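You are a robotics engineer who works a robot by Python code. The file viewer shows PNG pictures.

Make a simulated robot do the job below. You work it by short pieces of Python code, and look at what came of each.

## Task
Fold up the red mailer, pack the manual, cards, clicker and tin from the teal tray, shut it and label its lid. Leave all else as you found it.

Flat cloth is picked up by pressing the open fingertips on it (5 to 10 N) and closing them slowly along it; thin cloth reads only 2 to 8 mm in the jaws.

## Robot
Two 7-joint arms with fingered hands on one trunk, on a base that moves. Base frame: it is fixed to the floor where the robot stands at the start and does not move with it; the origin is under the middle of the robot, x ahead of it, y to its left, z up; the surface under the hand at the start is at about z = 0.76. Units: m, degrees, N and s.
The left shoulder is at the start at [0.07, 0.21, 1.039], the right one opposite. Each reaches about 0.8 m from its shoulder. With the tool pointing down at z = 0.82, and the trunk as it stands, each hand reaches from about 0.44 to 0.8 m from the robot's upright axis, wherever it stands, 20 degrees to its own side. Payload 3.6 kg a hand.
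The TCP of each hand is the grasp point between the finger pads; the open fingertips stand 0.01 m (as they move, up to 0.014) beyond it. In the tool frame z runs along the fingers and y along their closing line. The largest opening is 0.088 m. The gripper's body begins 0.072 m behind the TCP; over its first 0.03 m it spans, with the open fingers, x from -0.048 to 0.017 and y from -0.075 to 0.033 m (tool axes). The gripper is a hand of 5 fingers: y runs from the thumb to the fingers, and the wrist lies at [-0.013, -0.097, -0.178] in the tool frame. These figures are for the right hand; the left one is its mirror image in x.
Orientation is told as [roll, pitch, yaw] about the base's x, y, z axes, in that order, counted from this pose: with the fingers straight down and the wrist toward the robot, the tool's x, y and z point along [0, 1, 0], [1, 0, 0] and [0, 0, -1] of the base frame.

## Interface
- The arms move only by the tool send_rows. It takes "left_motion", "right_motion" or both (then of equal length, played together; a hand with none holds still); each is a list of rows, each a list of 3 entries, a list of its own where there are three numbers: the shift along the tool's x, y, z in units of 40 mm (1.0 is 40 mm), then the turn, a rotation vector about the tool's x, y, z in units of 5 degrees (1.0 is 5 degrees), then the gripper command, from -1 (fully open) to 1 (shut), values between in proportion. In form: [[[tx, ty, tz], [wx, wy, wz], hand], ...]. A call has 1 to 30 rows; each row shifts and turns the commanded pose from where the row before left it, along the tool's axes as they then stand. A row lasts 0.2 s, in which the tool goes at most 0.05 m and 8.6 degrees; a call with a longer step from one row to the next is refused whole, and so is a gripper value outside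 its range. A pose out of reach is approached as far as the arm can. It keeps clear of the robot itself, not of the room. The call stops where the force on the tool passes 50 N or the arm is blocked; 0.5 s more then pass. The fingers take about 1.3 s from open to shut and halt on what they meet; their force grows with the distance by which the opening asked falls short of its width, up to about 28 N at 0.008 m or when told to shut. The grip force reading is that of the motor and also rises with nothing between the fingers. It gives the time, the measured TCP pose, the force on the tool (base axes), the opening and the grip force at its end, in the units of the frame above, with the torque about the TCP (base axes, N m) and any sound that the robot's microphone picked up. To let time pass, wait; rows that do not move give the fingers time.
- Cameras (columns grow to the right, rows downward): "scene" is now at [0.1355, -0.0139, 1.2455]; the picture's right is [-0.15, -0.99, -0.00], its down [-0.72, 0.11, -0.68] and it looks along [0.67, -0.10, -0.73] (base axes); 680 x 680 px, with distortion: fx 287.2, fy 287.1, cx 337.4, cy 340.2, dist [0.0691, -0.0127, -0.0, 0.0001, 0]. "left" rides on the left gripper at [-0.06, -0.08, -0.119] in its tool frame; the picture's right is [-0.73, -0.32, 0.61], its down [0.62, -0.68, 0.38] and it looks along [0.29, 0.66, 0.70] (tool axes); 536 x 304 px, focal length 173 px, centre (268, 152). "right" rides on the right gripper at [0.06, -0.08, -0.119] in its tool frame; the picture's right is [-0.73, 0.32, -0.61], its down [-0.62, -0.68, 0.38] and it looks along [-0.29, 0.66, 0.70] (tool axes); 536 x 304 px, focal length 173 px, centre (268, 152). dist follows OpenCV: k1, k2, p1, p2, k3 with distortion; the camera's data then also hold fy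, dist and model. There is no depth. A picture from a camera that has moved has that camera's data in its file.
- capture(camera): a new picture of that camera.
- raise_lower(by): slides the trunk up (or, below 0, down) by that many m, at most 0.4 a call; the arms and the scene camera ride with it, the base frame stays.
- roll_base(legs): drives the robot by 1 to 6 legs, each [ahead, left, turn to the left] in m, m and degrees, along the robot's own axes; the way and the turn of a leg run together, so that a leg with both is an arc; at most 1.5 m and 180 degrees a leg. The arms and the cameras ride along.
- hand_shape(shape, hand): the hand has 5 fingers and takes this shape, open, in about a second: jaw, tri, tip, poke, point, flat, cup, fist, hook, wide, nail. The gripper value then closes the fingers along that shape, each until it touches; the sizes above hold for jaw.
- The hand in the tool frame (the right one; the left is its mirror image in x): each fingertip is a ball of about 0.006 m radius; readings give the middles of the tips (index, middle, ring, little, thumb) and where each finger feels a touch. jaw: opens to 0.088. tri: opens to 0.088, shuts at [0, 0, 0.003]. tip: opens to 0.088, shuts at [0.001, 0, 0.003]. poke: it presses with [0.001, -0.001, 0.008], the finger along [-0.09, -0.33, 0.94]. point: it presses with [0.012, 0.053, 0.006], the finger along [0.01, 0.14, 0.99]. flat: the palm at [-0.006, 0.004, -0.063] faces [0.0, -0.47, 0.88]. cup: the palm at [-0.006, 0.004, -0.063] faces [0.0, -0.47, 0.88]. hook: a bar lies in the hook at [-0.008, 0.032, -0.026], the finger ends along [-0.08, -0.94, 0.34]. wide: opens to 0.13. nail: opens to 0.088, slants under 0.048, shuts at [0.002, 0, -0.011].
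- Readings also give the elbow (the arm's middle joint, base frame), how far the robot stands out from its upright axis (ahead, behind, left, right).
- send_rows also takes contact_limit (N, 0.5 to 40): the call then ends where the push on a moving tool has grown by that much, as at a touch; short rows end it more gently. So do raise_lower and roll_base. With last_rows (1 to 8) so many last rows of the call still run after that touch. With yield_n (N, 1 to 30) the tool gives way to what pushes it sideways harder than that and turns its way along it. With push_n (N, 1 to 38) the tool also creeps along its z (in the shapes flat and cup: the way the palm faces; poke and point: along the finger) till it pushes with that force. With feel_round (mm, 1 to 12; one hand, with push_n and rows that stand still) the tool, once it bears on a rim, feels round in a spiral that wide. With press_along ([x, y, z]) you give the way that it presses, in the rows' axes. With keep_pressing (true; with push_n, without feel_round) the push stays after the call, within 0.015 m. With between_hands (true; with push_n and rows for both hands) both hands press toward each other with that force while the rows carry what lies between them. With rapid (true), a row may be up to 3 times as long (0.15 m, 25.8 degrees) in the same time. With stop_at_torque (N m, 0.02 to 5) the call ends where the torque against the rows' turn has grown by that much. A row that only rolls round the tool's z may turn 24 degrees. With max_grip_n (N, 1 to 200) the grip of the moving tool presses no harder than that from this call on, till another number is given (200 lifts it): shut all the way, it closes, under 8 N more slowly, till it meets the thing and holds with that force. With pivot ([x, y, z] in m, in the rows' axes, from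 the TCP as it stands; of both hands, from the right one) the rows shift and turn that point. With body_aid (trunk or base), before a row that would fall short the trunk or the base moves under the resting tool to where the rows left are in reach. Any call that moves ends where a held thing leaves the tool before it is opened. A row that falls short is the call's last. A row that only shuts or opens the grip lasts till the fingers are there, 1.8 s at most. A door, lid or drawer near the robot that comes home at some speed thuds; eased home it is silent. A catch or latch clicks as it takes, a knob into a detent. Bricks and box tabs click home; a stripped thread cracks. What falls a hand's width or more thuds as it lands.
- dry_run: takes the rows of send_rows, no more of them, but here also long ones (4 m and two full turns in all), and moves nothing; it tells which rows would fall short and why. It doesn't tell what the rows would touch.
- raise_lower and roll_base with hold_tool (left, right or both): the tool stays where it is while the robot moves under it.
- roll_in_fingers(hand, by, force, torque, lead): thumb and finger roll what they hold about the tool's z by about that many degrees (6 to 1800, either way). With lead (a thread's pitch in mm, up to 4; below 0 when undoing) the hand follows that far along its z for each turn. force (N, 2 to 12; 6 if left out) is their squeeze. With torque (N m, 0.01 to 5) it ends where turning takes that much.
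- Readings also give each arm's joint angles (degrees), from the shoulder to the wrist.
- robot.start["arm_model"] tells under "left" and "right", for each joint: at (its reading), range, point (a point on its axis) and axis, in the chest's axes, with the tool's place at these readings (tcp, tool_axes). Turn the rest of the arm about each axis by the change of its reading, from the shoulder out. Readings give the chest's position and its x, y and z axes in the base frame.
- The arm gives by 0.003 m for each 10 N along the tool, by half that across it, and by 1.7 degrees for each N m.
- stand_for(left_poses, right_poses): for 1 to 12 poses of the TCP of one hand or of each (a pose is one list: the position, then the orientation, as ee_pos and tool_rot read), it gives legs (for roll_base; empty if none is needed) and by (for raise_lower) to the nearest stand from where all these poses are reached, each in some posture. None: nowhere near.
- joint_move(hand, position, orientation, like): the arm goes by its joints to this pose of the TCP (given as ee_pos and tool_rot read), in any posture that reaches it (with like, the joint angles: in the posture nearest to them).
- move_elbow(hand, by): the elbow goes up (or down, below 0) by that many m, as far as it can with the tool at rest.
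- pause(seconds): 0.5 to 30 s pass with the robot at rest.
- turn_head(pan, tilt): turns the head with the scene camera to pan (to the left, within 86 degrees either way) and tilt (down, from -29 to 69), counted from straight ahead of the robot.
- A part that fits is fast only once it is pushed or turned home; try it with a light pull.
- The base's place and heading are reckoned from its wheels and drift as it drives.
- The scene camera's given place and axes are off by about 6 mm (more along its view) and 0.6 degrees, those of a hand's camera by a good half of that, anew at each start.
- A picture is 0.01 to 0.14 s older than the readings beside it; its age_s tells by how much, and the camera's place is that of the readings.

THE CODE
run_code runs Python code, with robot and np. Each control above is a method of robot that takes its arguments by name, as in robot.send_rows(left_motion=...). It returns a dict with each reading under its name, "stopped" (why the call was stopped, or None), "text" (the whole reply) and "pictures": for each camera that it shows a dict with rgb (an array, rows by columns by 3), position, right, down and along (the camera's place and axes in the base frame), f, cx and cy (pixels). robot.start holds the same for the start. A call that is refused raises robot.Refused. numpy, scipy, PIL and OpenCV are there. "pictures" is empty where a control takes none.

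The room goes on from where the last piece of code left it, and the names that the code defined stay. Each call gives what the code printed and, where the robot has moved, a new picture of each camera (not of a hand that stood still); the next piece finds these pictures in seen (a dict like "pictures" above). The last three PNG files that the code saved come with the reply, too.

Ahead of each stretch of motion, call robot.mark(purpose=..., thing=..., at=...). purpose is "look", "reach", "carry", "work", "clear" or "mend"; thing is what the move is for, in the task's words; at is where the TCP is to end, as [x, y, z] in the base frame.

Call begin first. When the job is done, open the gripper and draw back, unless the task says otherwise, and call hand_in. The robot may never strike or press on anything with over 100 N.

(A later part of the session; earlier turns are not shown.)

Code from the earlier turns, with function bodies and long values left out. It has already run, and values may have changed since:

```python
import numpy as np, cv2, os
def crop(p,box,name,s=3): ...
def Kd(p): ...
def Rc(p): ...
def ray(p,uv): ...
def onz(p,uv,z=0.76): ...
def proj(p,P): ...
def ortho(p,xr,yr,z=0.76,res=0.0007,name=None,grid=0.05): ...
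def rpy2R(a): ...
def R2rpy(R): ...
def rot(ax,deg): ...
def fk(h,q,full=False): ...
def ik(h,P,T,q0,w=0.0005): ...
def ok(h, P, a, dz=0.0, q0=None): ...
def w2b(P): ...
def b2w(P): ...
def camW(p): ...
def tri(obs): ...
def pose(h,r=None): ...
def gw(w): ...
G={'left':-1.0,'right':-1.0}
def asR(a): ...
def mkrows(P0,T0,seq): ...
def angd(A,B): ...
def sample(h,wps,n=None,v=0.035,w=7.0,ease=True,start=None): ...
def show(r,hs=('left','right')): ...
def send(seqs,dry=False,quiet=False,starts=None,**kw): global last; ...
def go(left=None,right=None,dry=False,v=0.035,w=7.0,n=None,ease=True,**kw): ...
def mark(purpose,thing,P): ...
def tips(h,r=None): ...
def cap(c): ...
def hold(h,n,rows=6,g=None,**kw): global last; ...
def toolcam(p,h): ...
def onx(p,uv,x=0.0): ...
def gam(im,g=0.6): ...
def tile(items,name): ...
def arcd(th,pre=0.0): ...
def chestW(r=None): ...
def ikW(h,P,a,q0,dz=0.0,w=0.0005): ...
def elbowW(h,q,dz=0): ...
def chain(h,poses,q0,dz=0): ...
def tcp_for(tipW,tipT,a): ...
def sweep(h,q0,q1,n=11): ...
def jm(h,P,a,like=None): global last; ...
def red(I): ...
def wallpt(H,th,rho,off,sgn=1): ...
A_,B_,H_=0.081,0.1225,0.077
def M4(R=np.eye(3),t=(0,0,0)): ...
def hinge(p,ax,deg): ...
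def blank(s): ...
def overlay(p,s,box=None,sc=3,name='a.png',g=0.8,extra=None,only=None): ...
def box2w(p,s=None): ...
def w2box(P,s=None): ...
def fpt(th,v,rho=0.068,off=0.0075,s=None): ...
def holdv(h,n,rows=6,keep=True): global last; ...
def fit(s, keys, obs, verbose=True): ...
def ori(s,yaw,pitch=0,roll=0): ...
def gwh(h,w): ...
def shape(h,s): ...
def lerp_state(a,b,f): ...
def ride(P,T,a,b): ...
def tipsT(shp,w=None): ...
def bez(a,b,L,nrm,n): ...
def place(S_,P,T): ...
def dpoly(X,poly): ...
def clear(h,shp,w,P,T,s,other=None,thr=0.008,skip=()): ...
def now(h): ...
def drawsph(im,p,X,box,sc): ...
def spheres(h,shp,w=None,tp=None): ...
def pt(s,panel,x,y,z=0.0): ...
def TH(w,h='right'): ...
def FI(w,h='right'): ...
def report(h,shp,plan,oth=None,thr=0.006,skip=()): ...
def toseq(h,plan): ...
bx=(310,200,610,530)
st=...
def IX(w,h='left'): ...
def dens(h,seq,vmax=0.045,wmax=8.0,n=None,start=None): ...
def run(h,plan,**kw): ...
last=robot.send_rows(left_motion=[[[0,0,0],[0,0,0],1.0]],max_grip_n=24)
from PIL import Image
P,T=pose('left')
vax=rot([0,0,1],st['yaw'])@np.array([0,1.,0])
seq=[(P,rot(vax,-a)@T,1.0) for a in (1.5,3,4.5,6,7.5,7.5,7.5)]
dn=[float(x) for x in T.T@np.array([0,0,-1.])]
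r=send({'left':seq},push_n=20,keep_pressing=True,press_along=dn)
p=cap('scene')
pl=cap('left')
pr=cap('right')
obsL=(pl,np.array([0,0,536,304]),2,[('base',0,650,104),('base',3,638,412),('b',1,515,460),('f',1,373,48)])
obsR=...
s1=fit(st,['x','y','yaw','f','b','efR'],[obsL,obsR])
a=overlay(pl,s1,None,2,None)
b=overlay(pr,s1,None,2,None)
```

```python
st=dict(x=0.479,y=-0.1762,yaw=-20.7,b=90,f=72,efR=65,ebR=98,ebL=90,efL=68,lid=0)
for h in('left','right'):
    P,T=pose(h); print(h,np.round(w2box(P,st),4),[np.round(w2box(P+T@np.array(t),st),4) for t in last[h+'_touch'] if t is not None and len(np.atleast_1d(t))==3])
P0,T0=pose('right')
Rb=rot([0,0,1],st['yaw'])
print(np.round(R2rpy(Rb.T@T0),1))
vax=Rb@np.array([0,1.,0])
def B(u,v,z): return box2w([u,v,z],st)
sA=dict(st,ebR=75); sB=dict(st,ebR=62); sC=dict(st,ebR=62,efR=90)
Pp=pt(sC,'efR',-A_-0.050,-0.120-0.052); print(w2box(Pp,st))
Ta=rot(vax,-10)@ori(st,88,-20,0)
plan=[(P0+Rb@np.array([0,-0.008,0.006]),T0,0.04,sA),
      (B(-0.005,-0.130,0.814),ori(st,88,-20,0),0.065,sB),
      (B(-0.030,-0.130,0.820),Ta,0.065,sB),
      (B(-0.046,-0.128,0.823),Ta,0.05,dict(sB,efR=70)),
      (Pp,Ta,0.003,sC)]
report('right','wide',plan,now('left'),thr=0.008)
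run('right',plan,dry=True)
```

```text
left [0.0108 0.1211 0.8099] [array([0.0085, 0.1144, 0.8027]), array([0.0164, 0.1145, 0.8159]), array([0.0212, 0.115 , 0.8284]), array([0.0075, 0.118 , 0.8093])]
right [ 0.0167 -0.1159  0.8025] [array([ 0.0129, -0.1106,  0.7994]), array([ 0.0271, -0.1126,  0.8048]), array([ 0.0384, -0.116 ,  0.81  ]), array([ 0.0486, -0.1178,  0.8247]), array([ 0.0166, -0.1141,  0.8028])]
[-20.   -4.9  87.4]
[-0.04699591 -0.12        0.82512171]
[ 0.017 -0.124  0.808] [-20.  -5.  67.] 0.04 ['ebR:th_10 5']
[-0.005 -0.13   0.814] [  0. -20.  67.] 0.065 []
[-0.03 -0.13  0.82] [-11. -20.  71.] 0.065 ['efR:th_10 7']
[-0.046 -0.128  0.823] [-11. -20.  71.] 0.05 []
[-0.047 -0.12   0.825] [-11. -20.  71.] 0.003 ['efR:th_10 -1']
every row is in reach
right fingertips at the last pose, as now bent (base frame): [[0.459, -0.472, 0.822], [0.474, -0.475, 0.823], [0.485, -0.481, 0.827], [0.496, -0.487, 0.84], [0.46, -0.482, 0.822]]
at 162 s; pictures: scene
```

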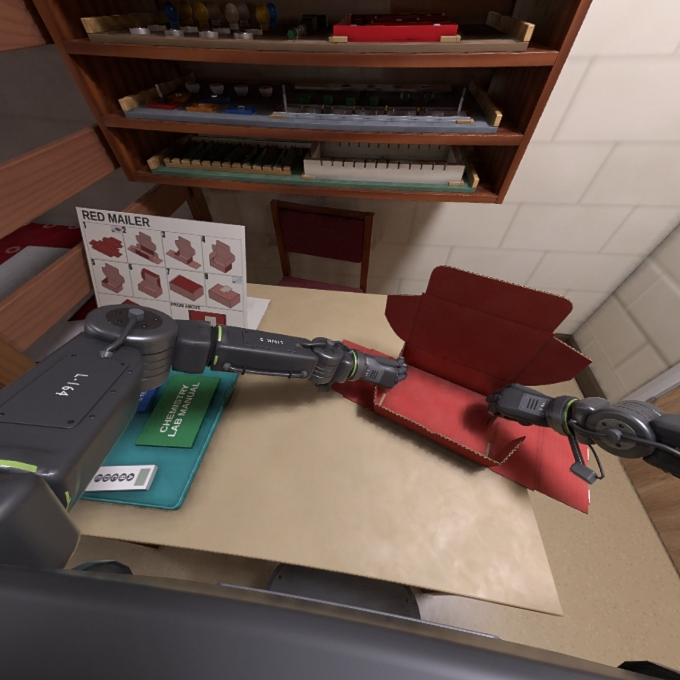

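```python
P,T=pose('left')
g0=gwh('left',0.018)
seq=[(P,T,g0)]
for du,dz in ((0.005,-0.0005),(0.011,-0.002),(0.017,-0.004),(0.022,-0.006),(0.025,-0.0075)):
    seq.append((P+Rb@np.array([du,0,dz]),T,g0))
seq+= [(seq[-1][0],T,g0),(seq[-1][0],T,1.0),(seq[-1][0],T,1.0),(seq[-1][0],T,1.0)]
print(clear('left','jaw',0.018,seq[-1][0],T,dict(st,f=90,efL=80),thr=0.01))
send({'left':seq},dry=True)
mark('work','red mailer front wall',seq[-1][0])
dn=[float(x) for x in T.T@np.array([0,0,-1.])]
r=send({'left':seq},push_n=16,keep_pressing=True,press_along=dn)
show(r,('right',))
st.update(f=88)
p=cap('scene'); pl=cap('left'); pr=cap('right')
overlay(p,dict(st,x=st['x']-0.011),bx,3.3,'a.png')
a=overlay(pl,st,None,2,None); b=overlay(pr,st,None,2,None)
Image.fromarray(np.vstack([a,b])).save('b.png')
```

```text
['efL:palm -6', 'ebL:f0_8 6']
every row is in reach
left fingertips at the last pose, as now bent (base frame): [[0.595, -0.275, 0.792], [0.602, -0.278, 0.805], [0.605, -0.278, 0.819], [0.604, -0.277, 0.835], [0.596, -0.265, 0.798]]
L pos [ 0.556  -0.0781  0.8013] rpy [  58.8    2.3 -119.4] F [-1.5 -3.2 13.4] M [ 0.58  0.83 -0.33] w 0.0065 gf 24.4 q [  67   21 -106   78   -8    6    6]
   > left_mean force: [-0.72, -1.41, 10.61]
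   > left_still pressing with: 16
   > left_touch: [[-0.0047, 0.0045, 0.0017], [0.0113, 0.0021, 0.0021], [0.0232, 0.0007, -0.0011], [0.033, 0.0014, -0.0079], [-0.0002, 0.001, -0.0007]]
   > right_mean force: [1.29, 0.66, 10.05]
   > right_still pressing with: 10
   > right_touch: [[0.0049, 0.0053, 0.0026], [-0.0099, 0.0044, 0.0018], [-0.0231, 0.0018, 0.0009], [-0.0369, 0.0016, -0.0099], [-0.0001, 0.0018, -0.0005]]
   > left joints allow a turn about the tool's z of: [50.0, -100.0]
R pos [ 0.4537 -0.2903  0.8022] rpy [-20.   -4.9  66.7] F [ 1.3  0.3 11.5] M [ 0.04 -0.08  0.04] w 0.0059 gf 24.3 q [  80   75 -119  109  -91   10  133]
   > left_mean force: [-0.72, -1.41, 10.61]
   > left_still pressing with: 16
   > left_touch: [[-0.0047, 0.0045, 0.0017], [0.0113, 0.0021, 0.0021], [0.0232, 0.0007, -0.0011], [0.033, 0.0014, -0.0079], [-0.0002, 0.001, -0.0007]]
   > right_mean force: [1.29, 0.66, 10.05]
   > right_still pressing with: 10
   > right_touch: [[0.0049, 0.0053, 0.0026], [-0.0099, 0.0044, 0.0018], [-0.0231, 0.0018, 0.0009], [-0.0369, 0.0016, -0.0099], [-0.0001, 0.0018, -0.0005]]
   > left joints allow a turn about the tool's z of: [50.0, -100.0]
at 165 s; pictures: scene, left, a.png, b.png
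```

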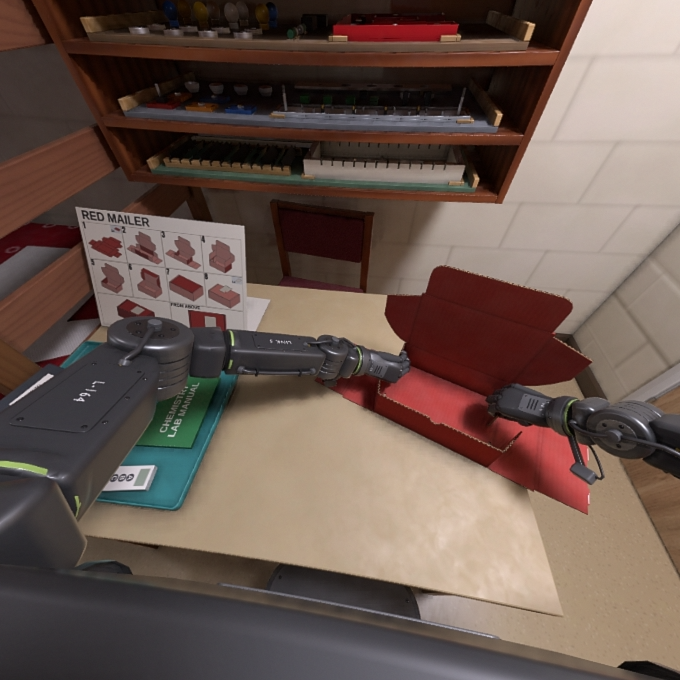

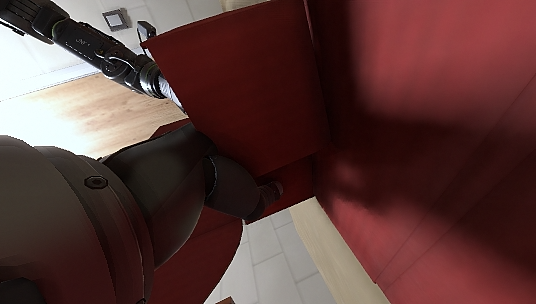

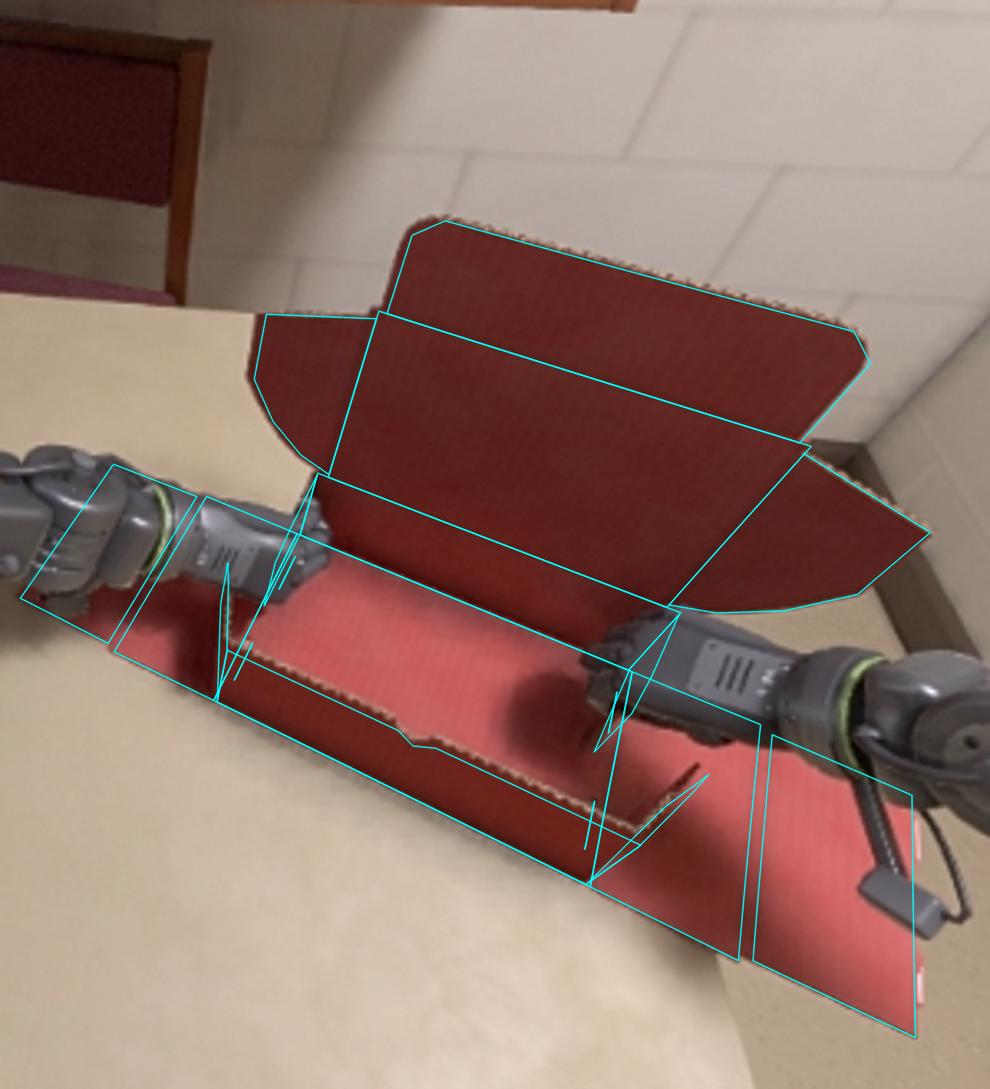

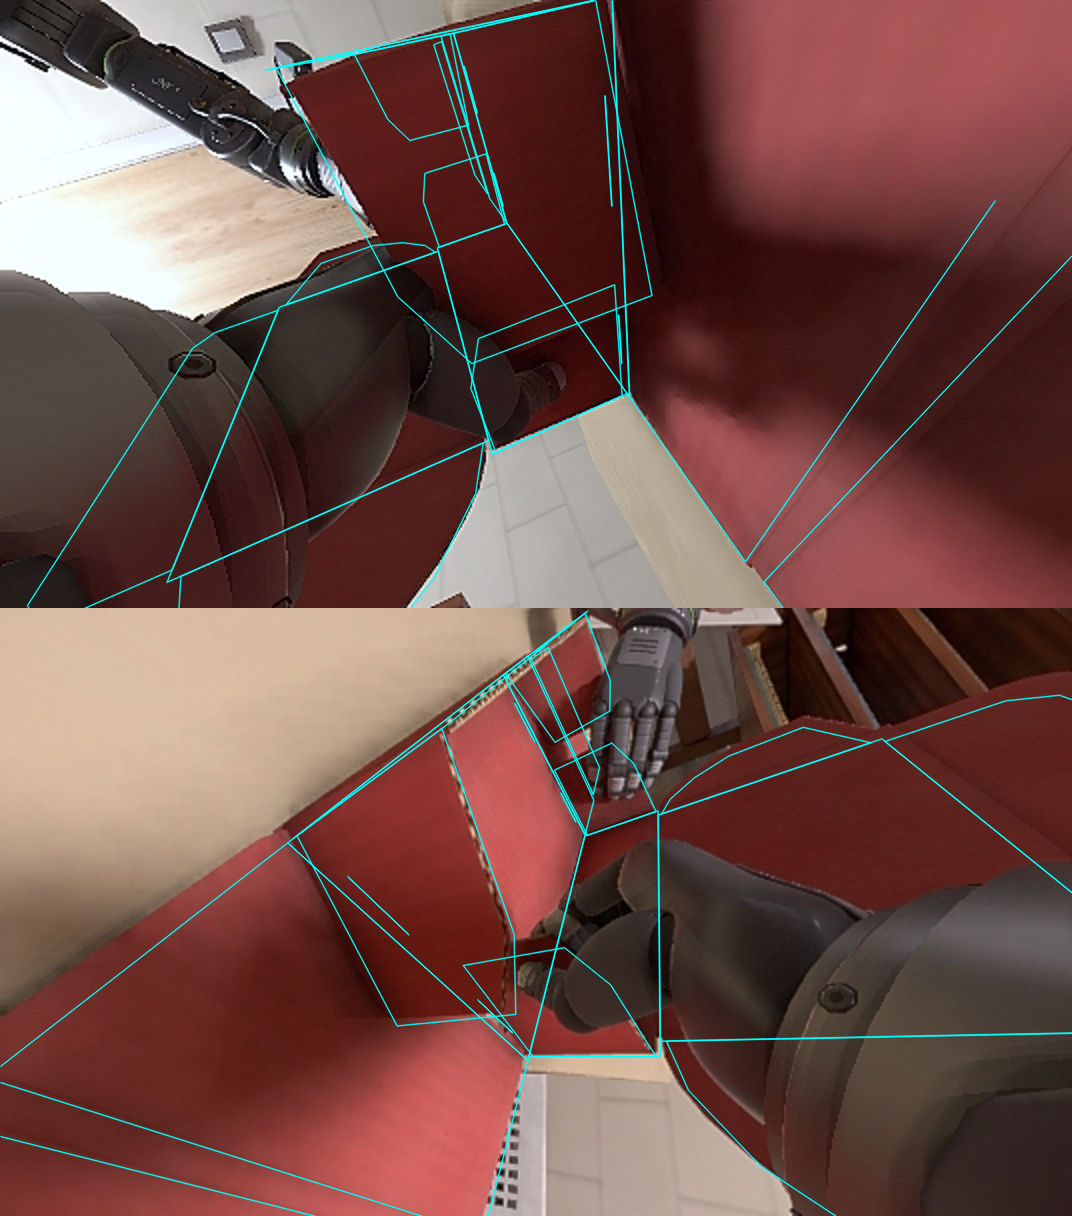

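```python
st.update(f=91,b=90,efL=72,efR=65,ebR=62)
for px in [(1145,668),(1260,815),(1360,935)]: print(np.round(onz(p,np.array(px)/2,0.0),2))
def flap2d(th,de):
    # returns crease pts in (o,z): o = outward distance from side crease
    a=np.radians(th); c1=0.078*np.array([np.cos(a),np.sin(a)]); a2=a+np.radians(de)/2; c2=c1+0.007*np.array([np.cos(a2),np.sin(a2)])
    a3=a+np.radians(de); d=np.array([np.cos(a3),np.sin(a3)]); return c1,c2,d,np.array([d[1],-d[0]])
def tipat(th,de,dist):
    c1,c2,d,n=flap2d(th,de); return c2+d*dist+n*0.0075
def hand2d(h,w,P,T,s):
    S_,N=spheres(h,'wide',w); X=place(S_,P,T); Bx=np.array([w2box(x[:3],s) for x in X]); sg=-1 if h=='right' else 1
    return np.c_[sg*Bx[:,1]-B_,Bx[:,2]-0.761,X[:,3]],N,Bx[:,0]
def solve(H2,N,rho,prev):
    best=None
    fing=np.array([n[0]=='f' and n!='flange' for n in N])
    for th in np.arange(max(0,prev[0]-25),91,1.5):
        for de in np.arange(max(0,prev[1]-15),min(181,prev[1]+60),1.5):
            c1,c2,d,n=flap2d(th,de); q=H2[fing,:2]-c2; t=q@d; m=(t>0)&(t<0.076)
            ok=np.all((q@n)[m]>=H2[fing,2][m]+0.001) if m.any() else None
            e=c2+d*0.076; ok2=np.all(np.linalg.norm(H2[:,:2]-e,axis=1)>=H2[:,2]+0.001)
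            if ok and ok2:
                E=11*th+0.225*th**2+(0.2*max(0,th-20)**2)*0.5+rho*2*(11*de/2+0.225*(de/2)**2)
                i=np.argmin(np.where(m,(q@n)-H2[fing,2],9))
                if best is None or E<best[0]: best=(E,th,de,t[i],np.array(N)[fing][i])
                break
    return best
def hp(h,s,o,z,w,pitch,yaw=90,roll=0,u=0.0):
    sg=-1 if h=='right' else 1
    T=ori(s,-sg*yaw,pitch,sg*roll); return tcp_for(box2w([u,sg*(B_+o),0.761+z],s),FI(w,h),T),T
keys=[(0,0,0.060,-30),(20,0,0.060,-30),(38,12,0.058,-30),(55,27,0.058,-30),(70,42,0.058,-28),(85,58,0.058,-25),(90,75,0.058,-22),(90,92,0.06,-18)]
for rho in (0.6,1,2,6):
    prev=(0,0); out=[]
    for th,de,d,pi in keys:
        o,z=tipat(th,de,d); P,T=hp('right',st,o,z,0.12,pi)
        H2,N,U=hand2d('right',0.12,P,T,st); b=solve(H2,N,rho,prev)
        if b: prev=b[1:3]; out.append((b[1],b[2],round(b[3]*1000),str(b[4])))
        else: out.append(None)
    print(rho,out)
print([np.round(tipat(*k[:3]),3) for k in keys])
P,T=hp('right',st,0.145,-0.0075,0.12,-30); print(np.round(w2box(P,st),3),np.round(T[:,2],2),np.round(w2box(P+T@TH(0.12),st),3))
```

```text
[[ 1.51 -1.25  0.  ]]
[[ 1.03 -1.33  0.  ]]
[[ 0.76 -1.4   0.  ]]
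0.6 [(np.float64(6.0), np.float64(1.5), 72, 'f1_6'), (np.float64(15.0), np.float64(16.5), 68, 'f1_7'), (np.float64(25.5), np.float64(39.0), 63, 'f0_8'), (np.float64(33.5), np.float64(66.0), 74, 'f2_8'), (np.float64(43.0), np.float64(81.0), 76, 'f3_0'), (np.float64(58.5), np.float64(67.5), 75, 'f3_0'), (np.float64(57.5), np.float64(75.0), 75, 'f3_0'), (np.float64(53.5), np.float64(90.0), 75, 'f3_0')]
1 [(np.float64(6.0), np.float64(1.5), 72, 'f1_6'), (np.float64(22.5), np.float64(1.5), 76, 'f1_6'), (np.float64(36.0), np.float64(16.5), 68, 'f1_7'), (np.float64(50.0), np.float64(37.5), 61, 'f0_8'), (np.float64(44.5), np.float64(78.0), 76, 'f3_0'), (np.float64(60.0), np.float64(63.0), 75, 'f3_0'), (np.float64(57.5), np.float64(75.0), 75, 'f3_0'), (np.float64(53.5), np.float64(90.0), 75, 'f3_0')]
2 [(np.float64(7.5), np.float64(0.0), 72, 'f1_6'), (np.float64(24.0), np.float64(0.0), 76, 'f1_6'), (np.float64(43.5), np.float64(1.5), 67, 'f1_7'), (np.float64(66.5), np.float64(0.0), 56, 'f0_8'), (np.float64(85.0), np.float64(7.5), 52, 'f0_8'), (np.float64(61.5), np.float64(58.5), 76, 'f2_0'), (np.float64(57.5), np.float64(75.0), 75, 'f3_0'), (np.float64(53.5), np.float64(90.0), 75, 'f3_0')]
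6 [(np.float64(7.5), np.float64(0.0), 72, 'f1_6'), (np.float64(24.0), np.float64(0.0), 76, 'f1_6'), (np.float64(45.0), np.float64(0.0), 67, 'f1_7'), (np.float64(66.5), np.float64(0.0), 56, 'f0_8'), (np.float64(88.0), np.float64(0.0), 52, 'f0_8'), (np.float64(63.0), np.float64(58.5), 73, 'f2_0'), (np.float64(57.5), np.float64(75.0), 75, 'f3_0'), (np.float64(58.0), np.float64(88.5), 70, 'f0_0')]
[array([ 0.145, -0.008]), array([0.139, 0.043]), array([0.11 , 0.092]), array([0.063, 0.127]), array([0.012, 0.137]), array([-0.038,  0.125]), array([-0.058,  0.106]), array([-0.065,  0.088])]
[-0.009 -0.32   0.713] [ 0.18  0.47 -0.87] [-0.009 -0.382  0.688]
at 165 s; pictures: none, as the robot has not moved
```

```python
def solve(H2,N,rho,prev,thumb=True):
    fing=np.array([n[0]=='f' and n!='flange' for n in N]); tipm=np.array([n in('f0_8','f1_8') for n in N]); best=None
    for th in np.arange(max(0,prev[0]-12),min(91,prev[0]+25),1.0):
        c1=flap2d(th,0)[0]; a=np.radians(th); n0=np.array([np.sin(a),-np.cos(a)]); d0=np.array([np.cos(a),np.sin(a)])
        tm=~fing&(H2[:,:2]@d0<0.08)&(H2[:,:2]@d0>0)
        if tm.any() and np.any(H2[tm,:2]@n0<H2[tm,2]+0.0005) and th<90: continue
        for de in np.arange(max(0,prev[1]-10),min(186,prev[1]+45),1.0):
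            c1,c2,d,n=flap2d(th,de); q=H2[:,:2]-c2; t=q@d; m=fing&(t>0)&(t<0.076)|tipm
            e=c2+d*0.076
            if np.all((q@n)[m]>=H2[m,2]+0.001) and np.all(np.linalg.norm(H2[:,:2]-e,axis=1)>=H2[:,2]+0.001):
                E=11*th+0.225*th**2+(0.2*max(0,th-20)**2)*0.5+rho*2*(11*de/2+0.225*(de/2)**2)
                i=np.argmin(np.where(m,(q@n)-H2[:,2],9))
                if best is None or E<best[0]: best=(E,th,de,t[i],N[i])
                break
    return best
# keys: o,z,w,pitch
K=[(0.145,-0.010,0.125,-30),(0.141,0.015,0.125,-30),(0.131,0.047,0.125,-30),(0.112,0.076,0.125,-30),(0.086,0.100,0.125,-30),(0.055,0.117,0.125,-29),(0.022,0.127,0.12,-27),(-0.008,0.128,0.11,-25),(-0.032,0.122,0.095,-22),(-0.050,0.109,0.078,-20),(-0.060,0.093,0.064,-18),
   (-0.063,0.076,0.061,-15),(-0.059,0.060,0.056,-12),(-0.050,0.046,0.046,-9),(-0.038,0.036,0.034,-6),(-0.025,0.030,0.021,-3),(-0.014,0.028,0.010,0)]
for rho in (0.5,1,2,6):
    prev=(0,0); out=[]
    for o,z,w,pi in K:
        P,T=hp('right',st,o,z,w,pi)
        H2,N,U=hand2d('right',w,P,T,st); b=solve(H2,N,rho,prev)
        if b: prev=b[1:3]; out.append('%d/%d/%d'%(b[1],b[2],round(b[3]*1000)))
        else: out.append('-')
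    print(rho,' '.join(out))
for o,z,w,pi in K[8:]:
    P,T=hp('right',st,o,z,w,pi); print(o,z,'thumb',np.round(w2box(P+T@TH(w),st),4))
```

```text
0.5 2/6/72 7/13/71 13/25/73 23/34/53 16/74/73 6/102/106 7/114/125 11/121/137 19/124/139 - - - - - - - -
1 5/0/73 14/0/71 24/3/71 33/11/59 45/19/47 56/31/46 48/74/69 40/98/98 35/112/119 45/114/114 - - - - - - -
2 5/0/73 14/0/71 25/1/71 38/1/68 52/1/47 68/0/44 81/6/43 90/18/43 90/47/47 90/69/52 86/91/61 90/103/57 90/119/57 89/136/56 88/152/55 88/167/53 88/179/51
6 5/0/73 14/0/71 26/0/71 39/0/68 53/0/47 68/0/44 84/0/44 90/18/43 90/47/47 90/69/52 90/87/56 90/103/57 90/119/57 89/136/56 88/152/55 88/167/53 88/179/51
-0.032 0.122 thumb [-0.009  -0.1899  0.8434]
-0.05 0.109 thumb [-0.009  -0.1572  0.8397]
-0.06 0.093 thumb [-0.009  -0.1349  0.831 ]
-0.063 0.076 thumb [-0.009  -0.1301  0.8186]
-0.059 0.06 thumb [-0.009  -0.1301  0.8074]
-0.05 0.046 thumb [-0.009  -0.1299  0.7984]
-0.038 0.036 thumb [-0.009  -0.1303  0.7927]
-0.025 0.03 thumb [-0.009  -0.1305  0.7898]
-0.014 0.028 thumb [-0.009  -0.1305  0.7895]
at 165 s; pictures: none, as the robot has not moved
```

```python
P0,T0=pose('right')
def mk(yaw1,roll):
    sA=dict(st,ebR=80)
    plan=[(P0+Rb@np.array([-0.002,-0.004,0.006]),T0,0.03,sA),
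      (B(0.008,-0.128,0.835),ori(st,87,-8,-18),0.055,st),
      (B(0.004,-0.140,0.866),ori(st,86,-12,-15),0.075,st),
      (B(0.0,-0.20,0.868),ori(st,(86+yaw1)/2,-18,-12),0.10,st)]
    for o,z,w,pi,yw in [(0.13,0.07,0.125,-26,yaw1),(0.182,0.025,0.125,-30,yaw1),(0.182,-0.012,0.125,-30,yaw1),(0.168,-0.022,0.125,-30,yaw1),(0.148,-0.016,0.125,-30,yaw1),
                        (0.140,0.015,0.125,-30,yaw1+(90-yaw1)*0.25),(0.129,0.045,0.125,-32,yaw1+(90-yaw1)*0.5),(0.108,0.074,0.125,-34,yaw1+(90-yaw1)*0.8)]:
        P,T=hp('right',st,o,z,w,pi,yaw=yw,roll=roll,u=0.004); plan.append((P,T,w,st))
    return plan
for y1 in (88,75,62):
    plan=mk(y1,5); print(y1); seq=dens('right',toseq('right',plan)); print(len(seq)); send({'right':seq},dry=True)
report('right','wide',mk(75,5),now('left'))
```

```text
88
15
right hand would fall short: row 9, 10 (row 9: joint 6 at its end (1 is at the shoulder); short by 0.026 m and 1.0 degrees; another posture of the arm reaches the last pose; with body_aid the robot looks for a place from which the rows are in reach)
right fingertips at the last pose, as now bent (base frame): [[0.463, -0.639, 0.787], [0.478, -0.643, 0.787], [0.489, -0.649, 0.789], [0.5, -0.659, 0.799], [0.465, -0.649, 0.785]]
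75
15
every row is in reach
right fingertips at the last pose, as now bent (base frame): [[0.462, -0.638, 0.787], [0.476, -0.642, 0.787], [0.487, -0.649, 0.789], [0.498, -0.659, 0.799], [0.462, -0.648, 0.785]]
62
16
every row is in reach
right fingertips at the last pose, as now bent (base frame): [[0.46, -0.637, 0.787], [0.474, -0.642, 0.787], [0.485, -0.649, 0.788], [0.495, -0.66, 0.798], [0.46, -0.647, 0.784]]
[ 0.015 -0.12   0.808] [-20.  -5.  67.] 0.03 ['ebR:th_10 1']
[ 0.008 -0.128  0.835] [-18.  -8.  66.] 0.055 ['ebR:th_10 4']
[ 0.004 -0.14   0.866] [-15. -12.  65.] 0.075 []
[-0.    -0.2    0.868] [-12. -18.  60.] 0.1 []
[-0.018 -0.305  0.791] [ -5. -26.  54.] 0.125 []
[-0.018 -0.354  0.742] [ -5. -30.  54.] 0.125 []
[-0.018 -0.354  0.705] [ -5. -30.  54.] 0.125 []
[-0.018 -0.34   0.695] [ -5. -30.  54.] 0.125 []
[-0.018 -0.32   0.701] [ -5. -30.  54.] 0.125 ['iR:f0_5 -6']
[-0.014 -0.314  0.732] [ -5. -30.  58.] 0.125 ['iR:f2_8 5']
[-0.011 -0.302  0.76 ] [ -5. -32.  62.] 0.125 []
[-0.007 -0.28   0.787] [ -5. -34.  66.] 0.125 []
at 165 s; pictures: scene
```

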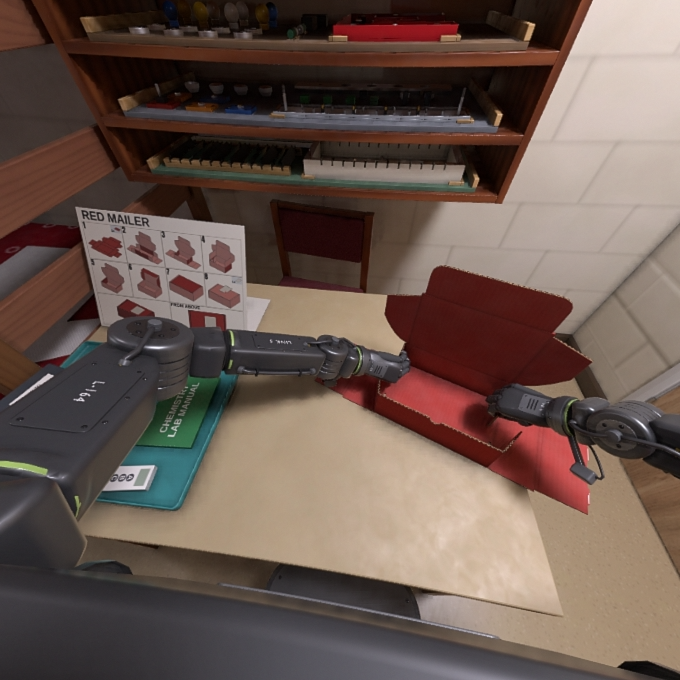

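```python
plan=mk(73,5)
mark('reach','red mailer right side flap',plan[7][0])
seq=[(P0,T0,gwh('right',0.018))]
G['right']=seq[0][2]
seq+=dens('right',toseq('right',plan[:8]),vmax=0.04)
r=send({'right':seq},quiet=True)
if not r['stopped']:
    mark('work','red mailer right side flap',plan[-1][0])
    r=send({'right':dens('right',toseq('right',plan[8:]),vmax=0.025)},quiet=True)
show(r)
def look(s,name=('a.png','b.png'),box=None,sc=3.3,only=None):
    global p,pl,pr
    p=cap('scene'); pl=cap('left'); pr=cap('right')
    p['position']=p['position']+np.array([0.011,0,0])
    overlay(p,s,box or bx,sc,name[0],only=only)
    Image.fromarray(np.vstack([overlay(pl,s,None,2,None,only=only),overlay(pr,s,None,2,None,only=only)])).save(name[1])
look(dict(st,sR=36,iR=5))
```

```text
L pos [ 0.5587 -0.0753  0.8023] rpy [  60.     1.9 -119. ] F [ 1.5  4.  17.3] M [-0.09  0.2  -0.05] w 0.0044 gf 24.2 q [  65   22 -103   78   -9    6    4]
R pos [ 0.3725 -0.4338  0.7879] rpy [ -5.  -34.1  65.8] F [-0.  -0.3 -0.7] M [ 0.04 -0.02  0.03] w 0.1253 gf 0.1 q [  53   78 -109   66   16   70   34]
   > left_still pressing with: 16
   > left_touch: [[-0.0067, 0.0038, 0.0031], [0.0068, 0.0, 0.0008], -, -, [-0.0008, -0.0016, 0.0003]]
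   > right_touch: [-, [-0.0093, 0.0701, -0.0487], -, -, -]
   > right joints allow a turn about the tool's z of: [80.0, -20.0]
at 171 s; pictures: scene, right, a.png, b.png
```

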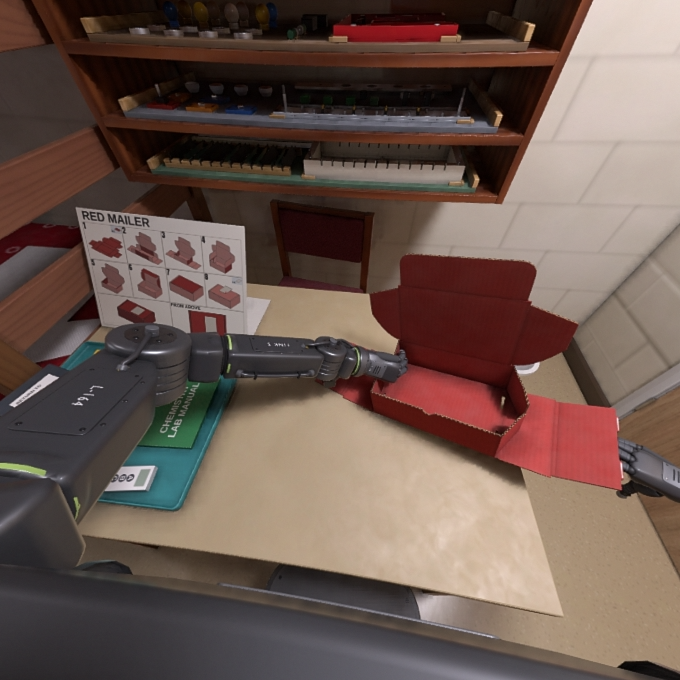

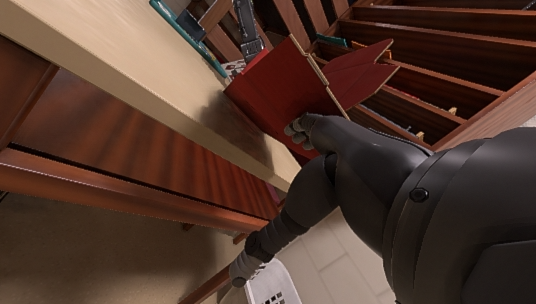

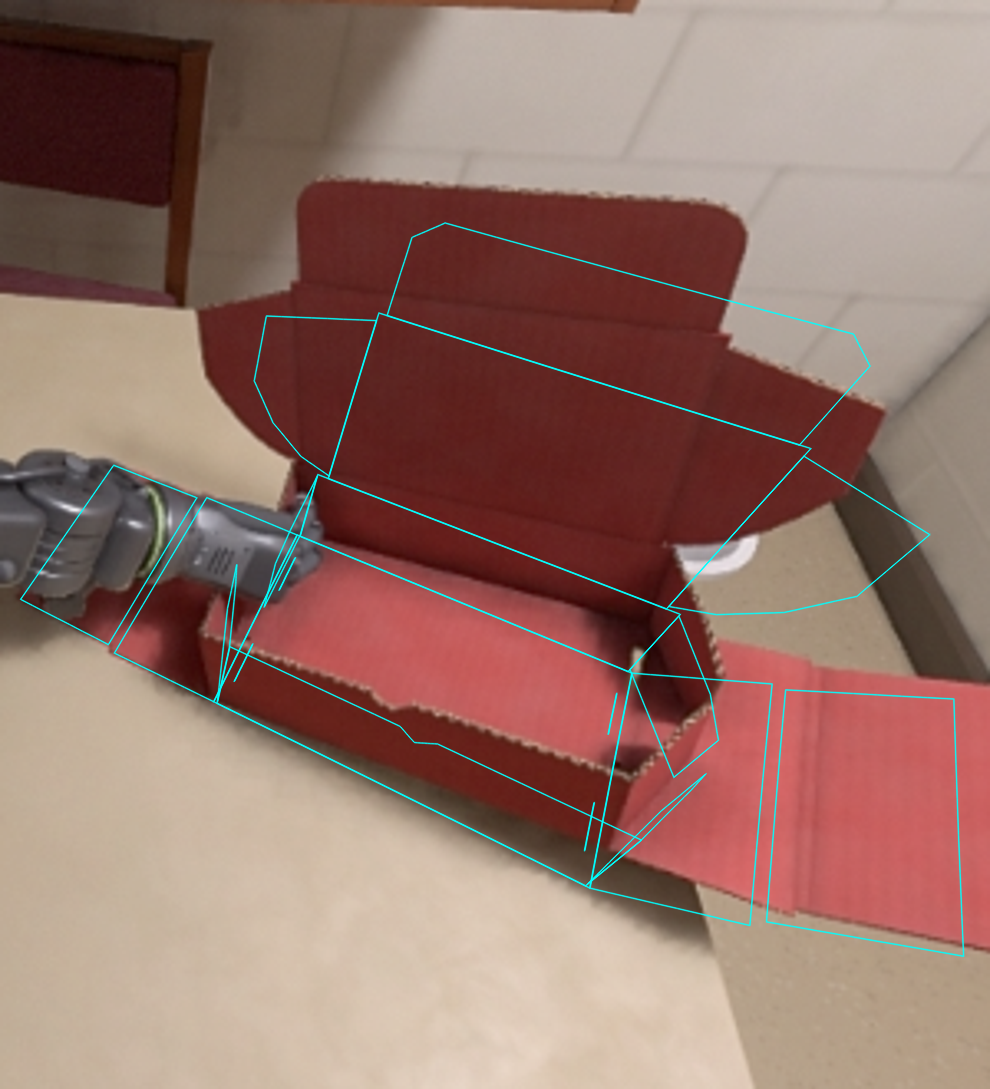

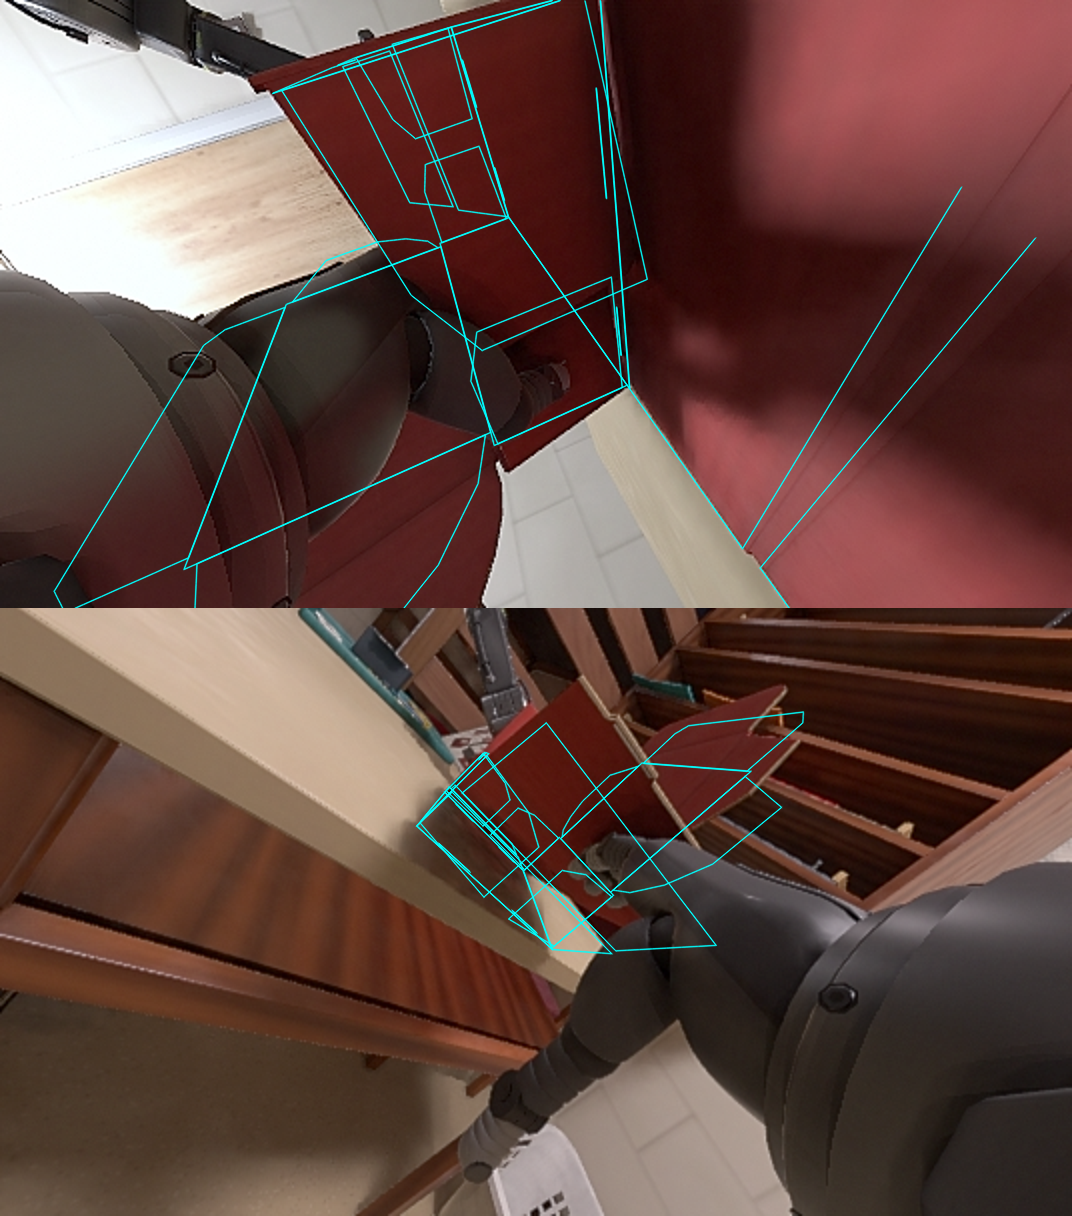

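```python
obs=(p,np.array(bx),3.3,[('f',1,202,632),('f',5,632,778),('base',1,610,848),('base',0,218,700),('b',1,292,460),('b',2,675,545),('lid',1,292,283),('lid',2,730,337),('sR',1,787,913),('sR',2,808,660),('iR',2,1015,681),('iR',1,1031,955)])
obsR=(pr,np.array([0,0,536,304]),2,[('iR',1,584,69)])
s1=fit(dict(st,sR=25,iR=3,roll=-12,z=0.785),['x','y','z','yaw','roll','pitch','f','b','sR','iR'],[obs,obsR])
print(np.round(blank(s1)['base'][1],4))
overlay(p,s1,(310,200,680,560),3,'a.png')
Image.fromarray(np.vstack([overlay(pl,s1,None,2,None),overlay(pr,s1,None,2,None)])).save('b.png')
print(last['right_fingertips'])
```

```text
{'x': 0.4826, 'y': -0.1724, 'yaw': -20.2117, 'b': 87.5478, 'f': 95.2741, 'efR': 65, 'ebR': 62, 'ebL': 90, 'efL': 72, 'lid': 0, 'sR': 3.4221, 'iR': 17.6361, 'roll': -12.99, 'z': 0.79, 'pitch': -3.4121} res [ 0.8  0.4 -0.3  0.   0.6  0.8 -1.5 -0.1  0.3 -0.3  1.   0.  -0.5 -0.
 -0.2 -0.1  0.1  0.2  1.  -1.  -0.8  1.4 -2.7  2.1  1.9  0.3]
[[ 0.4495 -0.033   0.7577]
 [ 0.3639 -0.2559  0.8127]
 [ 0.5157 -0.3118  0.8223]
 [ 0.6013 -0.0889  0.7673]]
[[0.0052, 0.0684, -0.0113], [-0.0089, 0.0684, -0.0088], [-0.0233, 0.0696, -0.0117], [-0.0367, 0.0621, -0.0283], [0.0007, -0.0691, -0.01]]
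at 171 s; pictures: a.png, b.png
```

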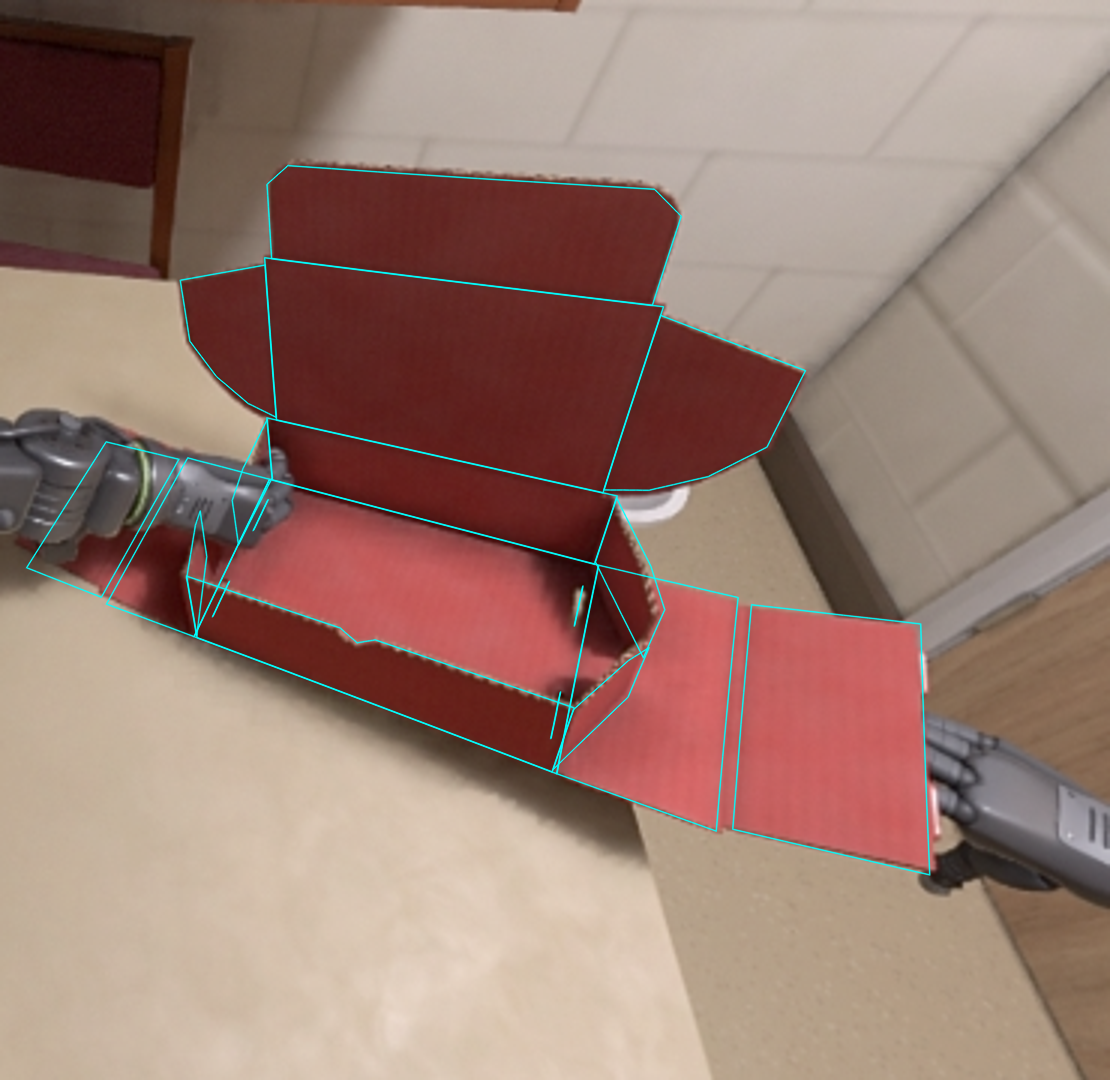

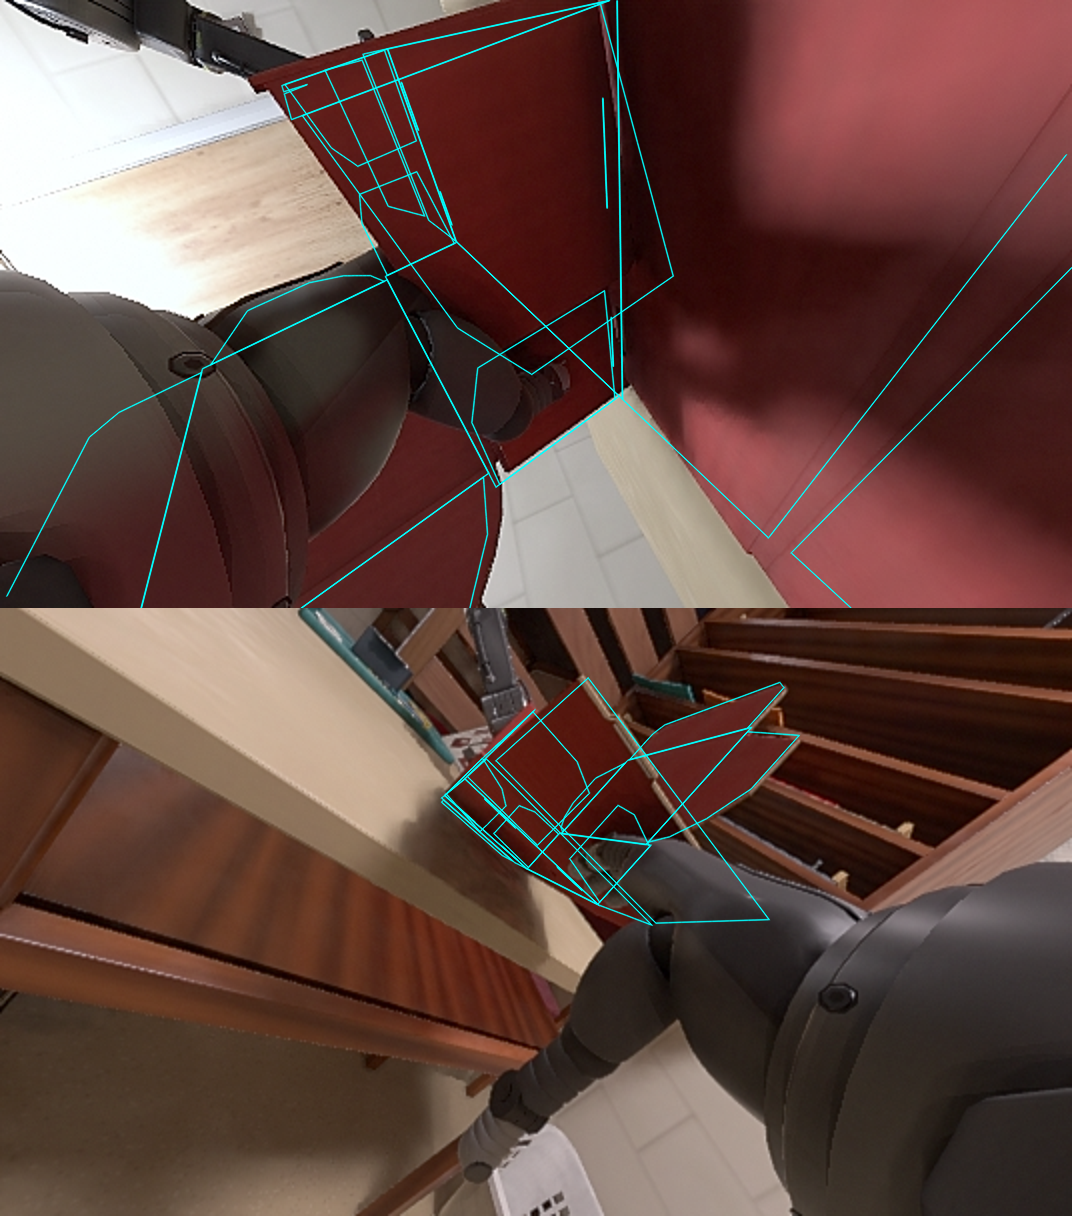

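```python
st.update(sR=0,iR=8)
plan=[]
for o,z,w,pi,yw,u in [(0.140,0.045,0.125,-33,80,0.004),(0.168,0.024,0.12,-31,76,0.004),(0.186,0.030,0.105,-27,76,0.002),(0.178,0.062,0.085,-21,80,0.0),(0.13,0.066,0.068,-16,85,-0.003),(0.085,0.052,0.06,-14,88,-0.0065),(0.056,0.036,0.06,-14,89,-0.0065)]:
    P,T=hp('right',st,o,z,w,pi,yaw=yw,roll=3,u=u); plan.append((P,T,w,st))
report('right','wide',plan,now('left'),thr=0.012)
seq=dens('right',toseq('right',plan),vmax=0.028)
r=send({'right':seq},dry=True)
if 'every row is in reach' in r['text']:
    mark('mend','red mailer right ears',plan[-1][0])
    r=send({'right':seq},quiet=True); show(r)
    look(st)
```

```text
[-0.013 -0.312  0.759] [ -3. -33.  59.] 0.125 []
[-0.017 -0.339  0.743] [ -3. -31.  55.] 0.12 ['iR:f0_8 5']
[-0.019 -0.355  0.76 ] [ -3. -27.  55.] 0.105 []
[-0.017 -0.344  0.806] [ -3. -21.  59.] 0.085 []
[-0.015 -0.29   0.817] [ -3. -16.  64.] 0.068 []
[-0.017 -0.243  0.806] [ -3. -14.  67.] 0.06 []
[-0.016 -0.214  0.79 ] [ -3. -14.  68.] 0.06 ['iR:th_10 4']
every row is in reach
right fingertips at the last pose, as now bent (base frame): [[0.482, -0.516, 0.816], [0.496, -0.518, 0.816], [0.509, -0.523, 0.819], [0.52, -0.536, 0.834], [0.455, -0.646, 0.783]]
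L pos [ 0.5562 -0.0771  0.8024] rpy [  59.3    2.4 -118.9] F [ 0.6  0.7 16.7] M [0.34 0.54 0.07] w 0.0049 gf 23.8 q [  66   21 -105   78   -9    5    5]
R pos [ 0.3884 -0.3698  0.7898] rpy [ -3.  -13.9  68.3] F [-1.5 -3.8  1.1] M [ 0.07 -0.02  0.01] w 0.062 gf 0.1 q [  59   83 -100   92  -22   40   66]
   > left_still pressing with: 16
   > left_touch: [[-0.0079, 0.0045, 0.0025], [0.0076, 0.0005, 0.0005], [0.0227, -0.0021, -0.0012], -, [-0.0004, 0.0004, 0.0]]
   > right_touch: [-, -, -, -, [0.001, -0.0336, -0.0355]]
   > right joints allow a turn about the tool's z of: [40.0, -240.0]
at 174 s; pictures: scene, right, a.png, b.png
```

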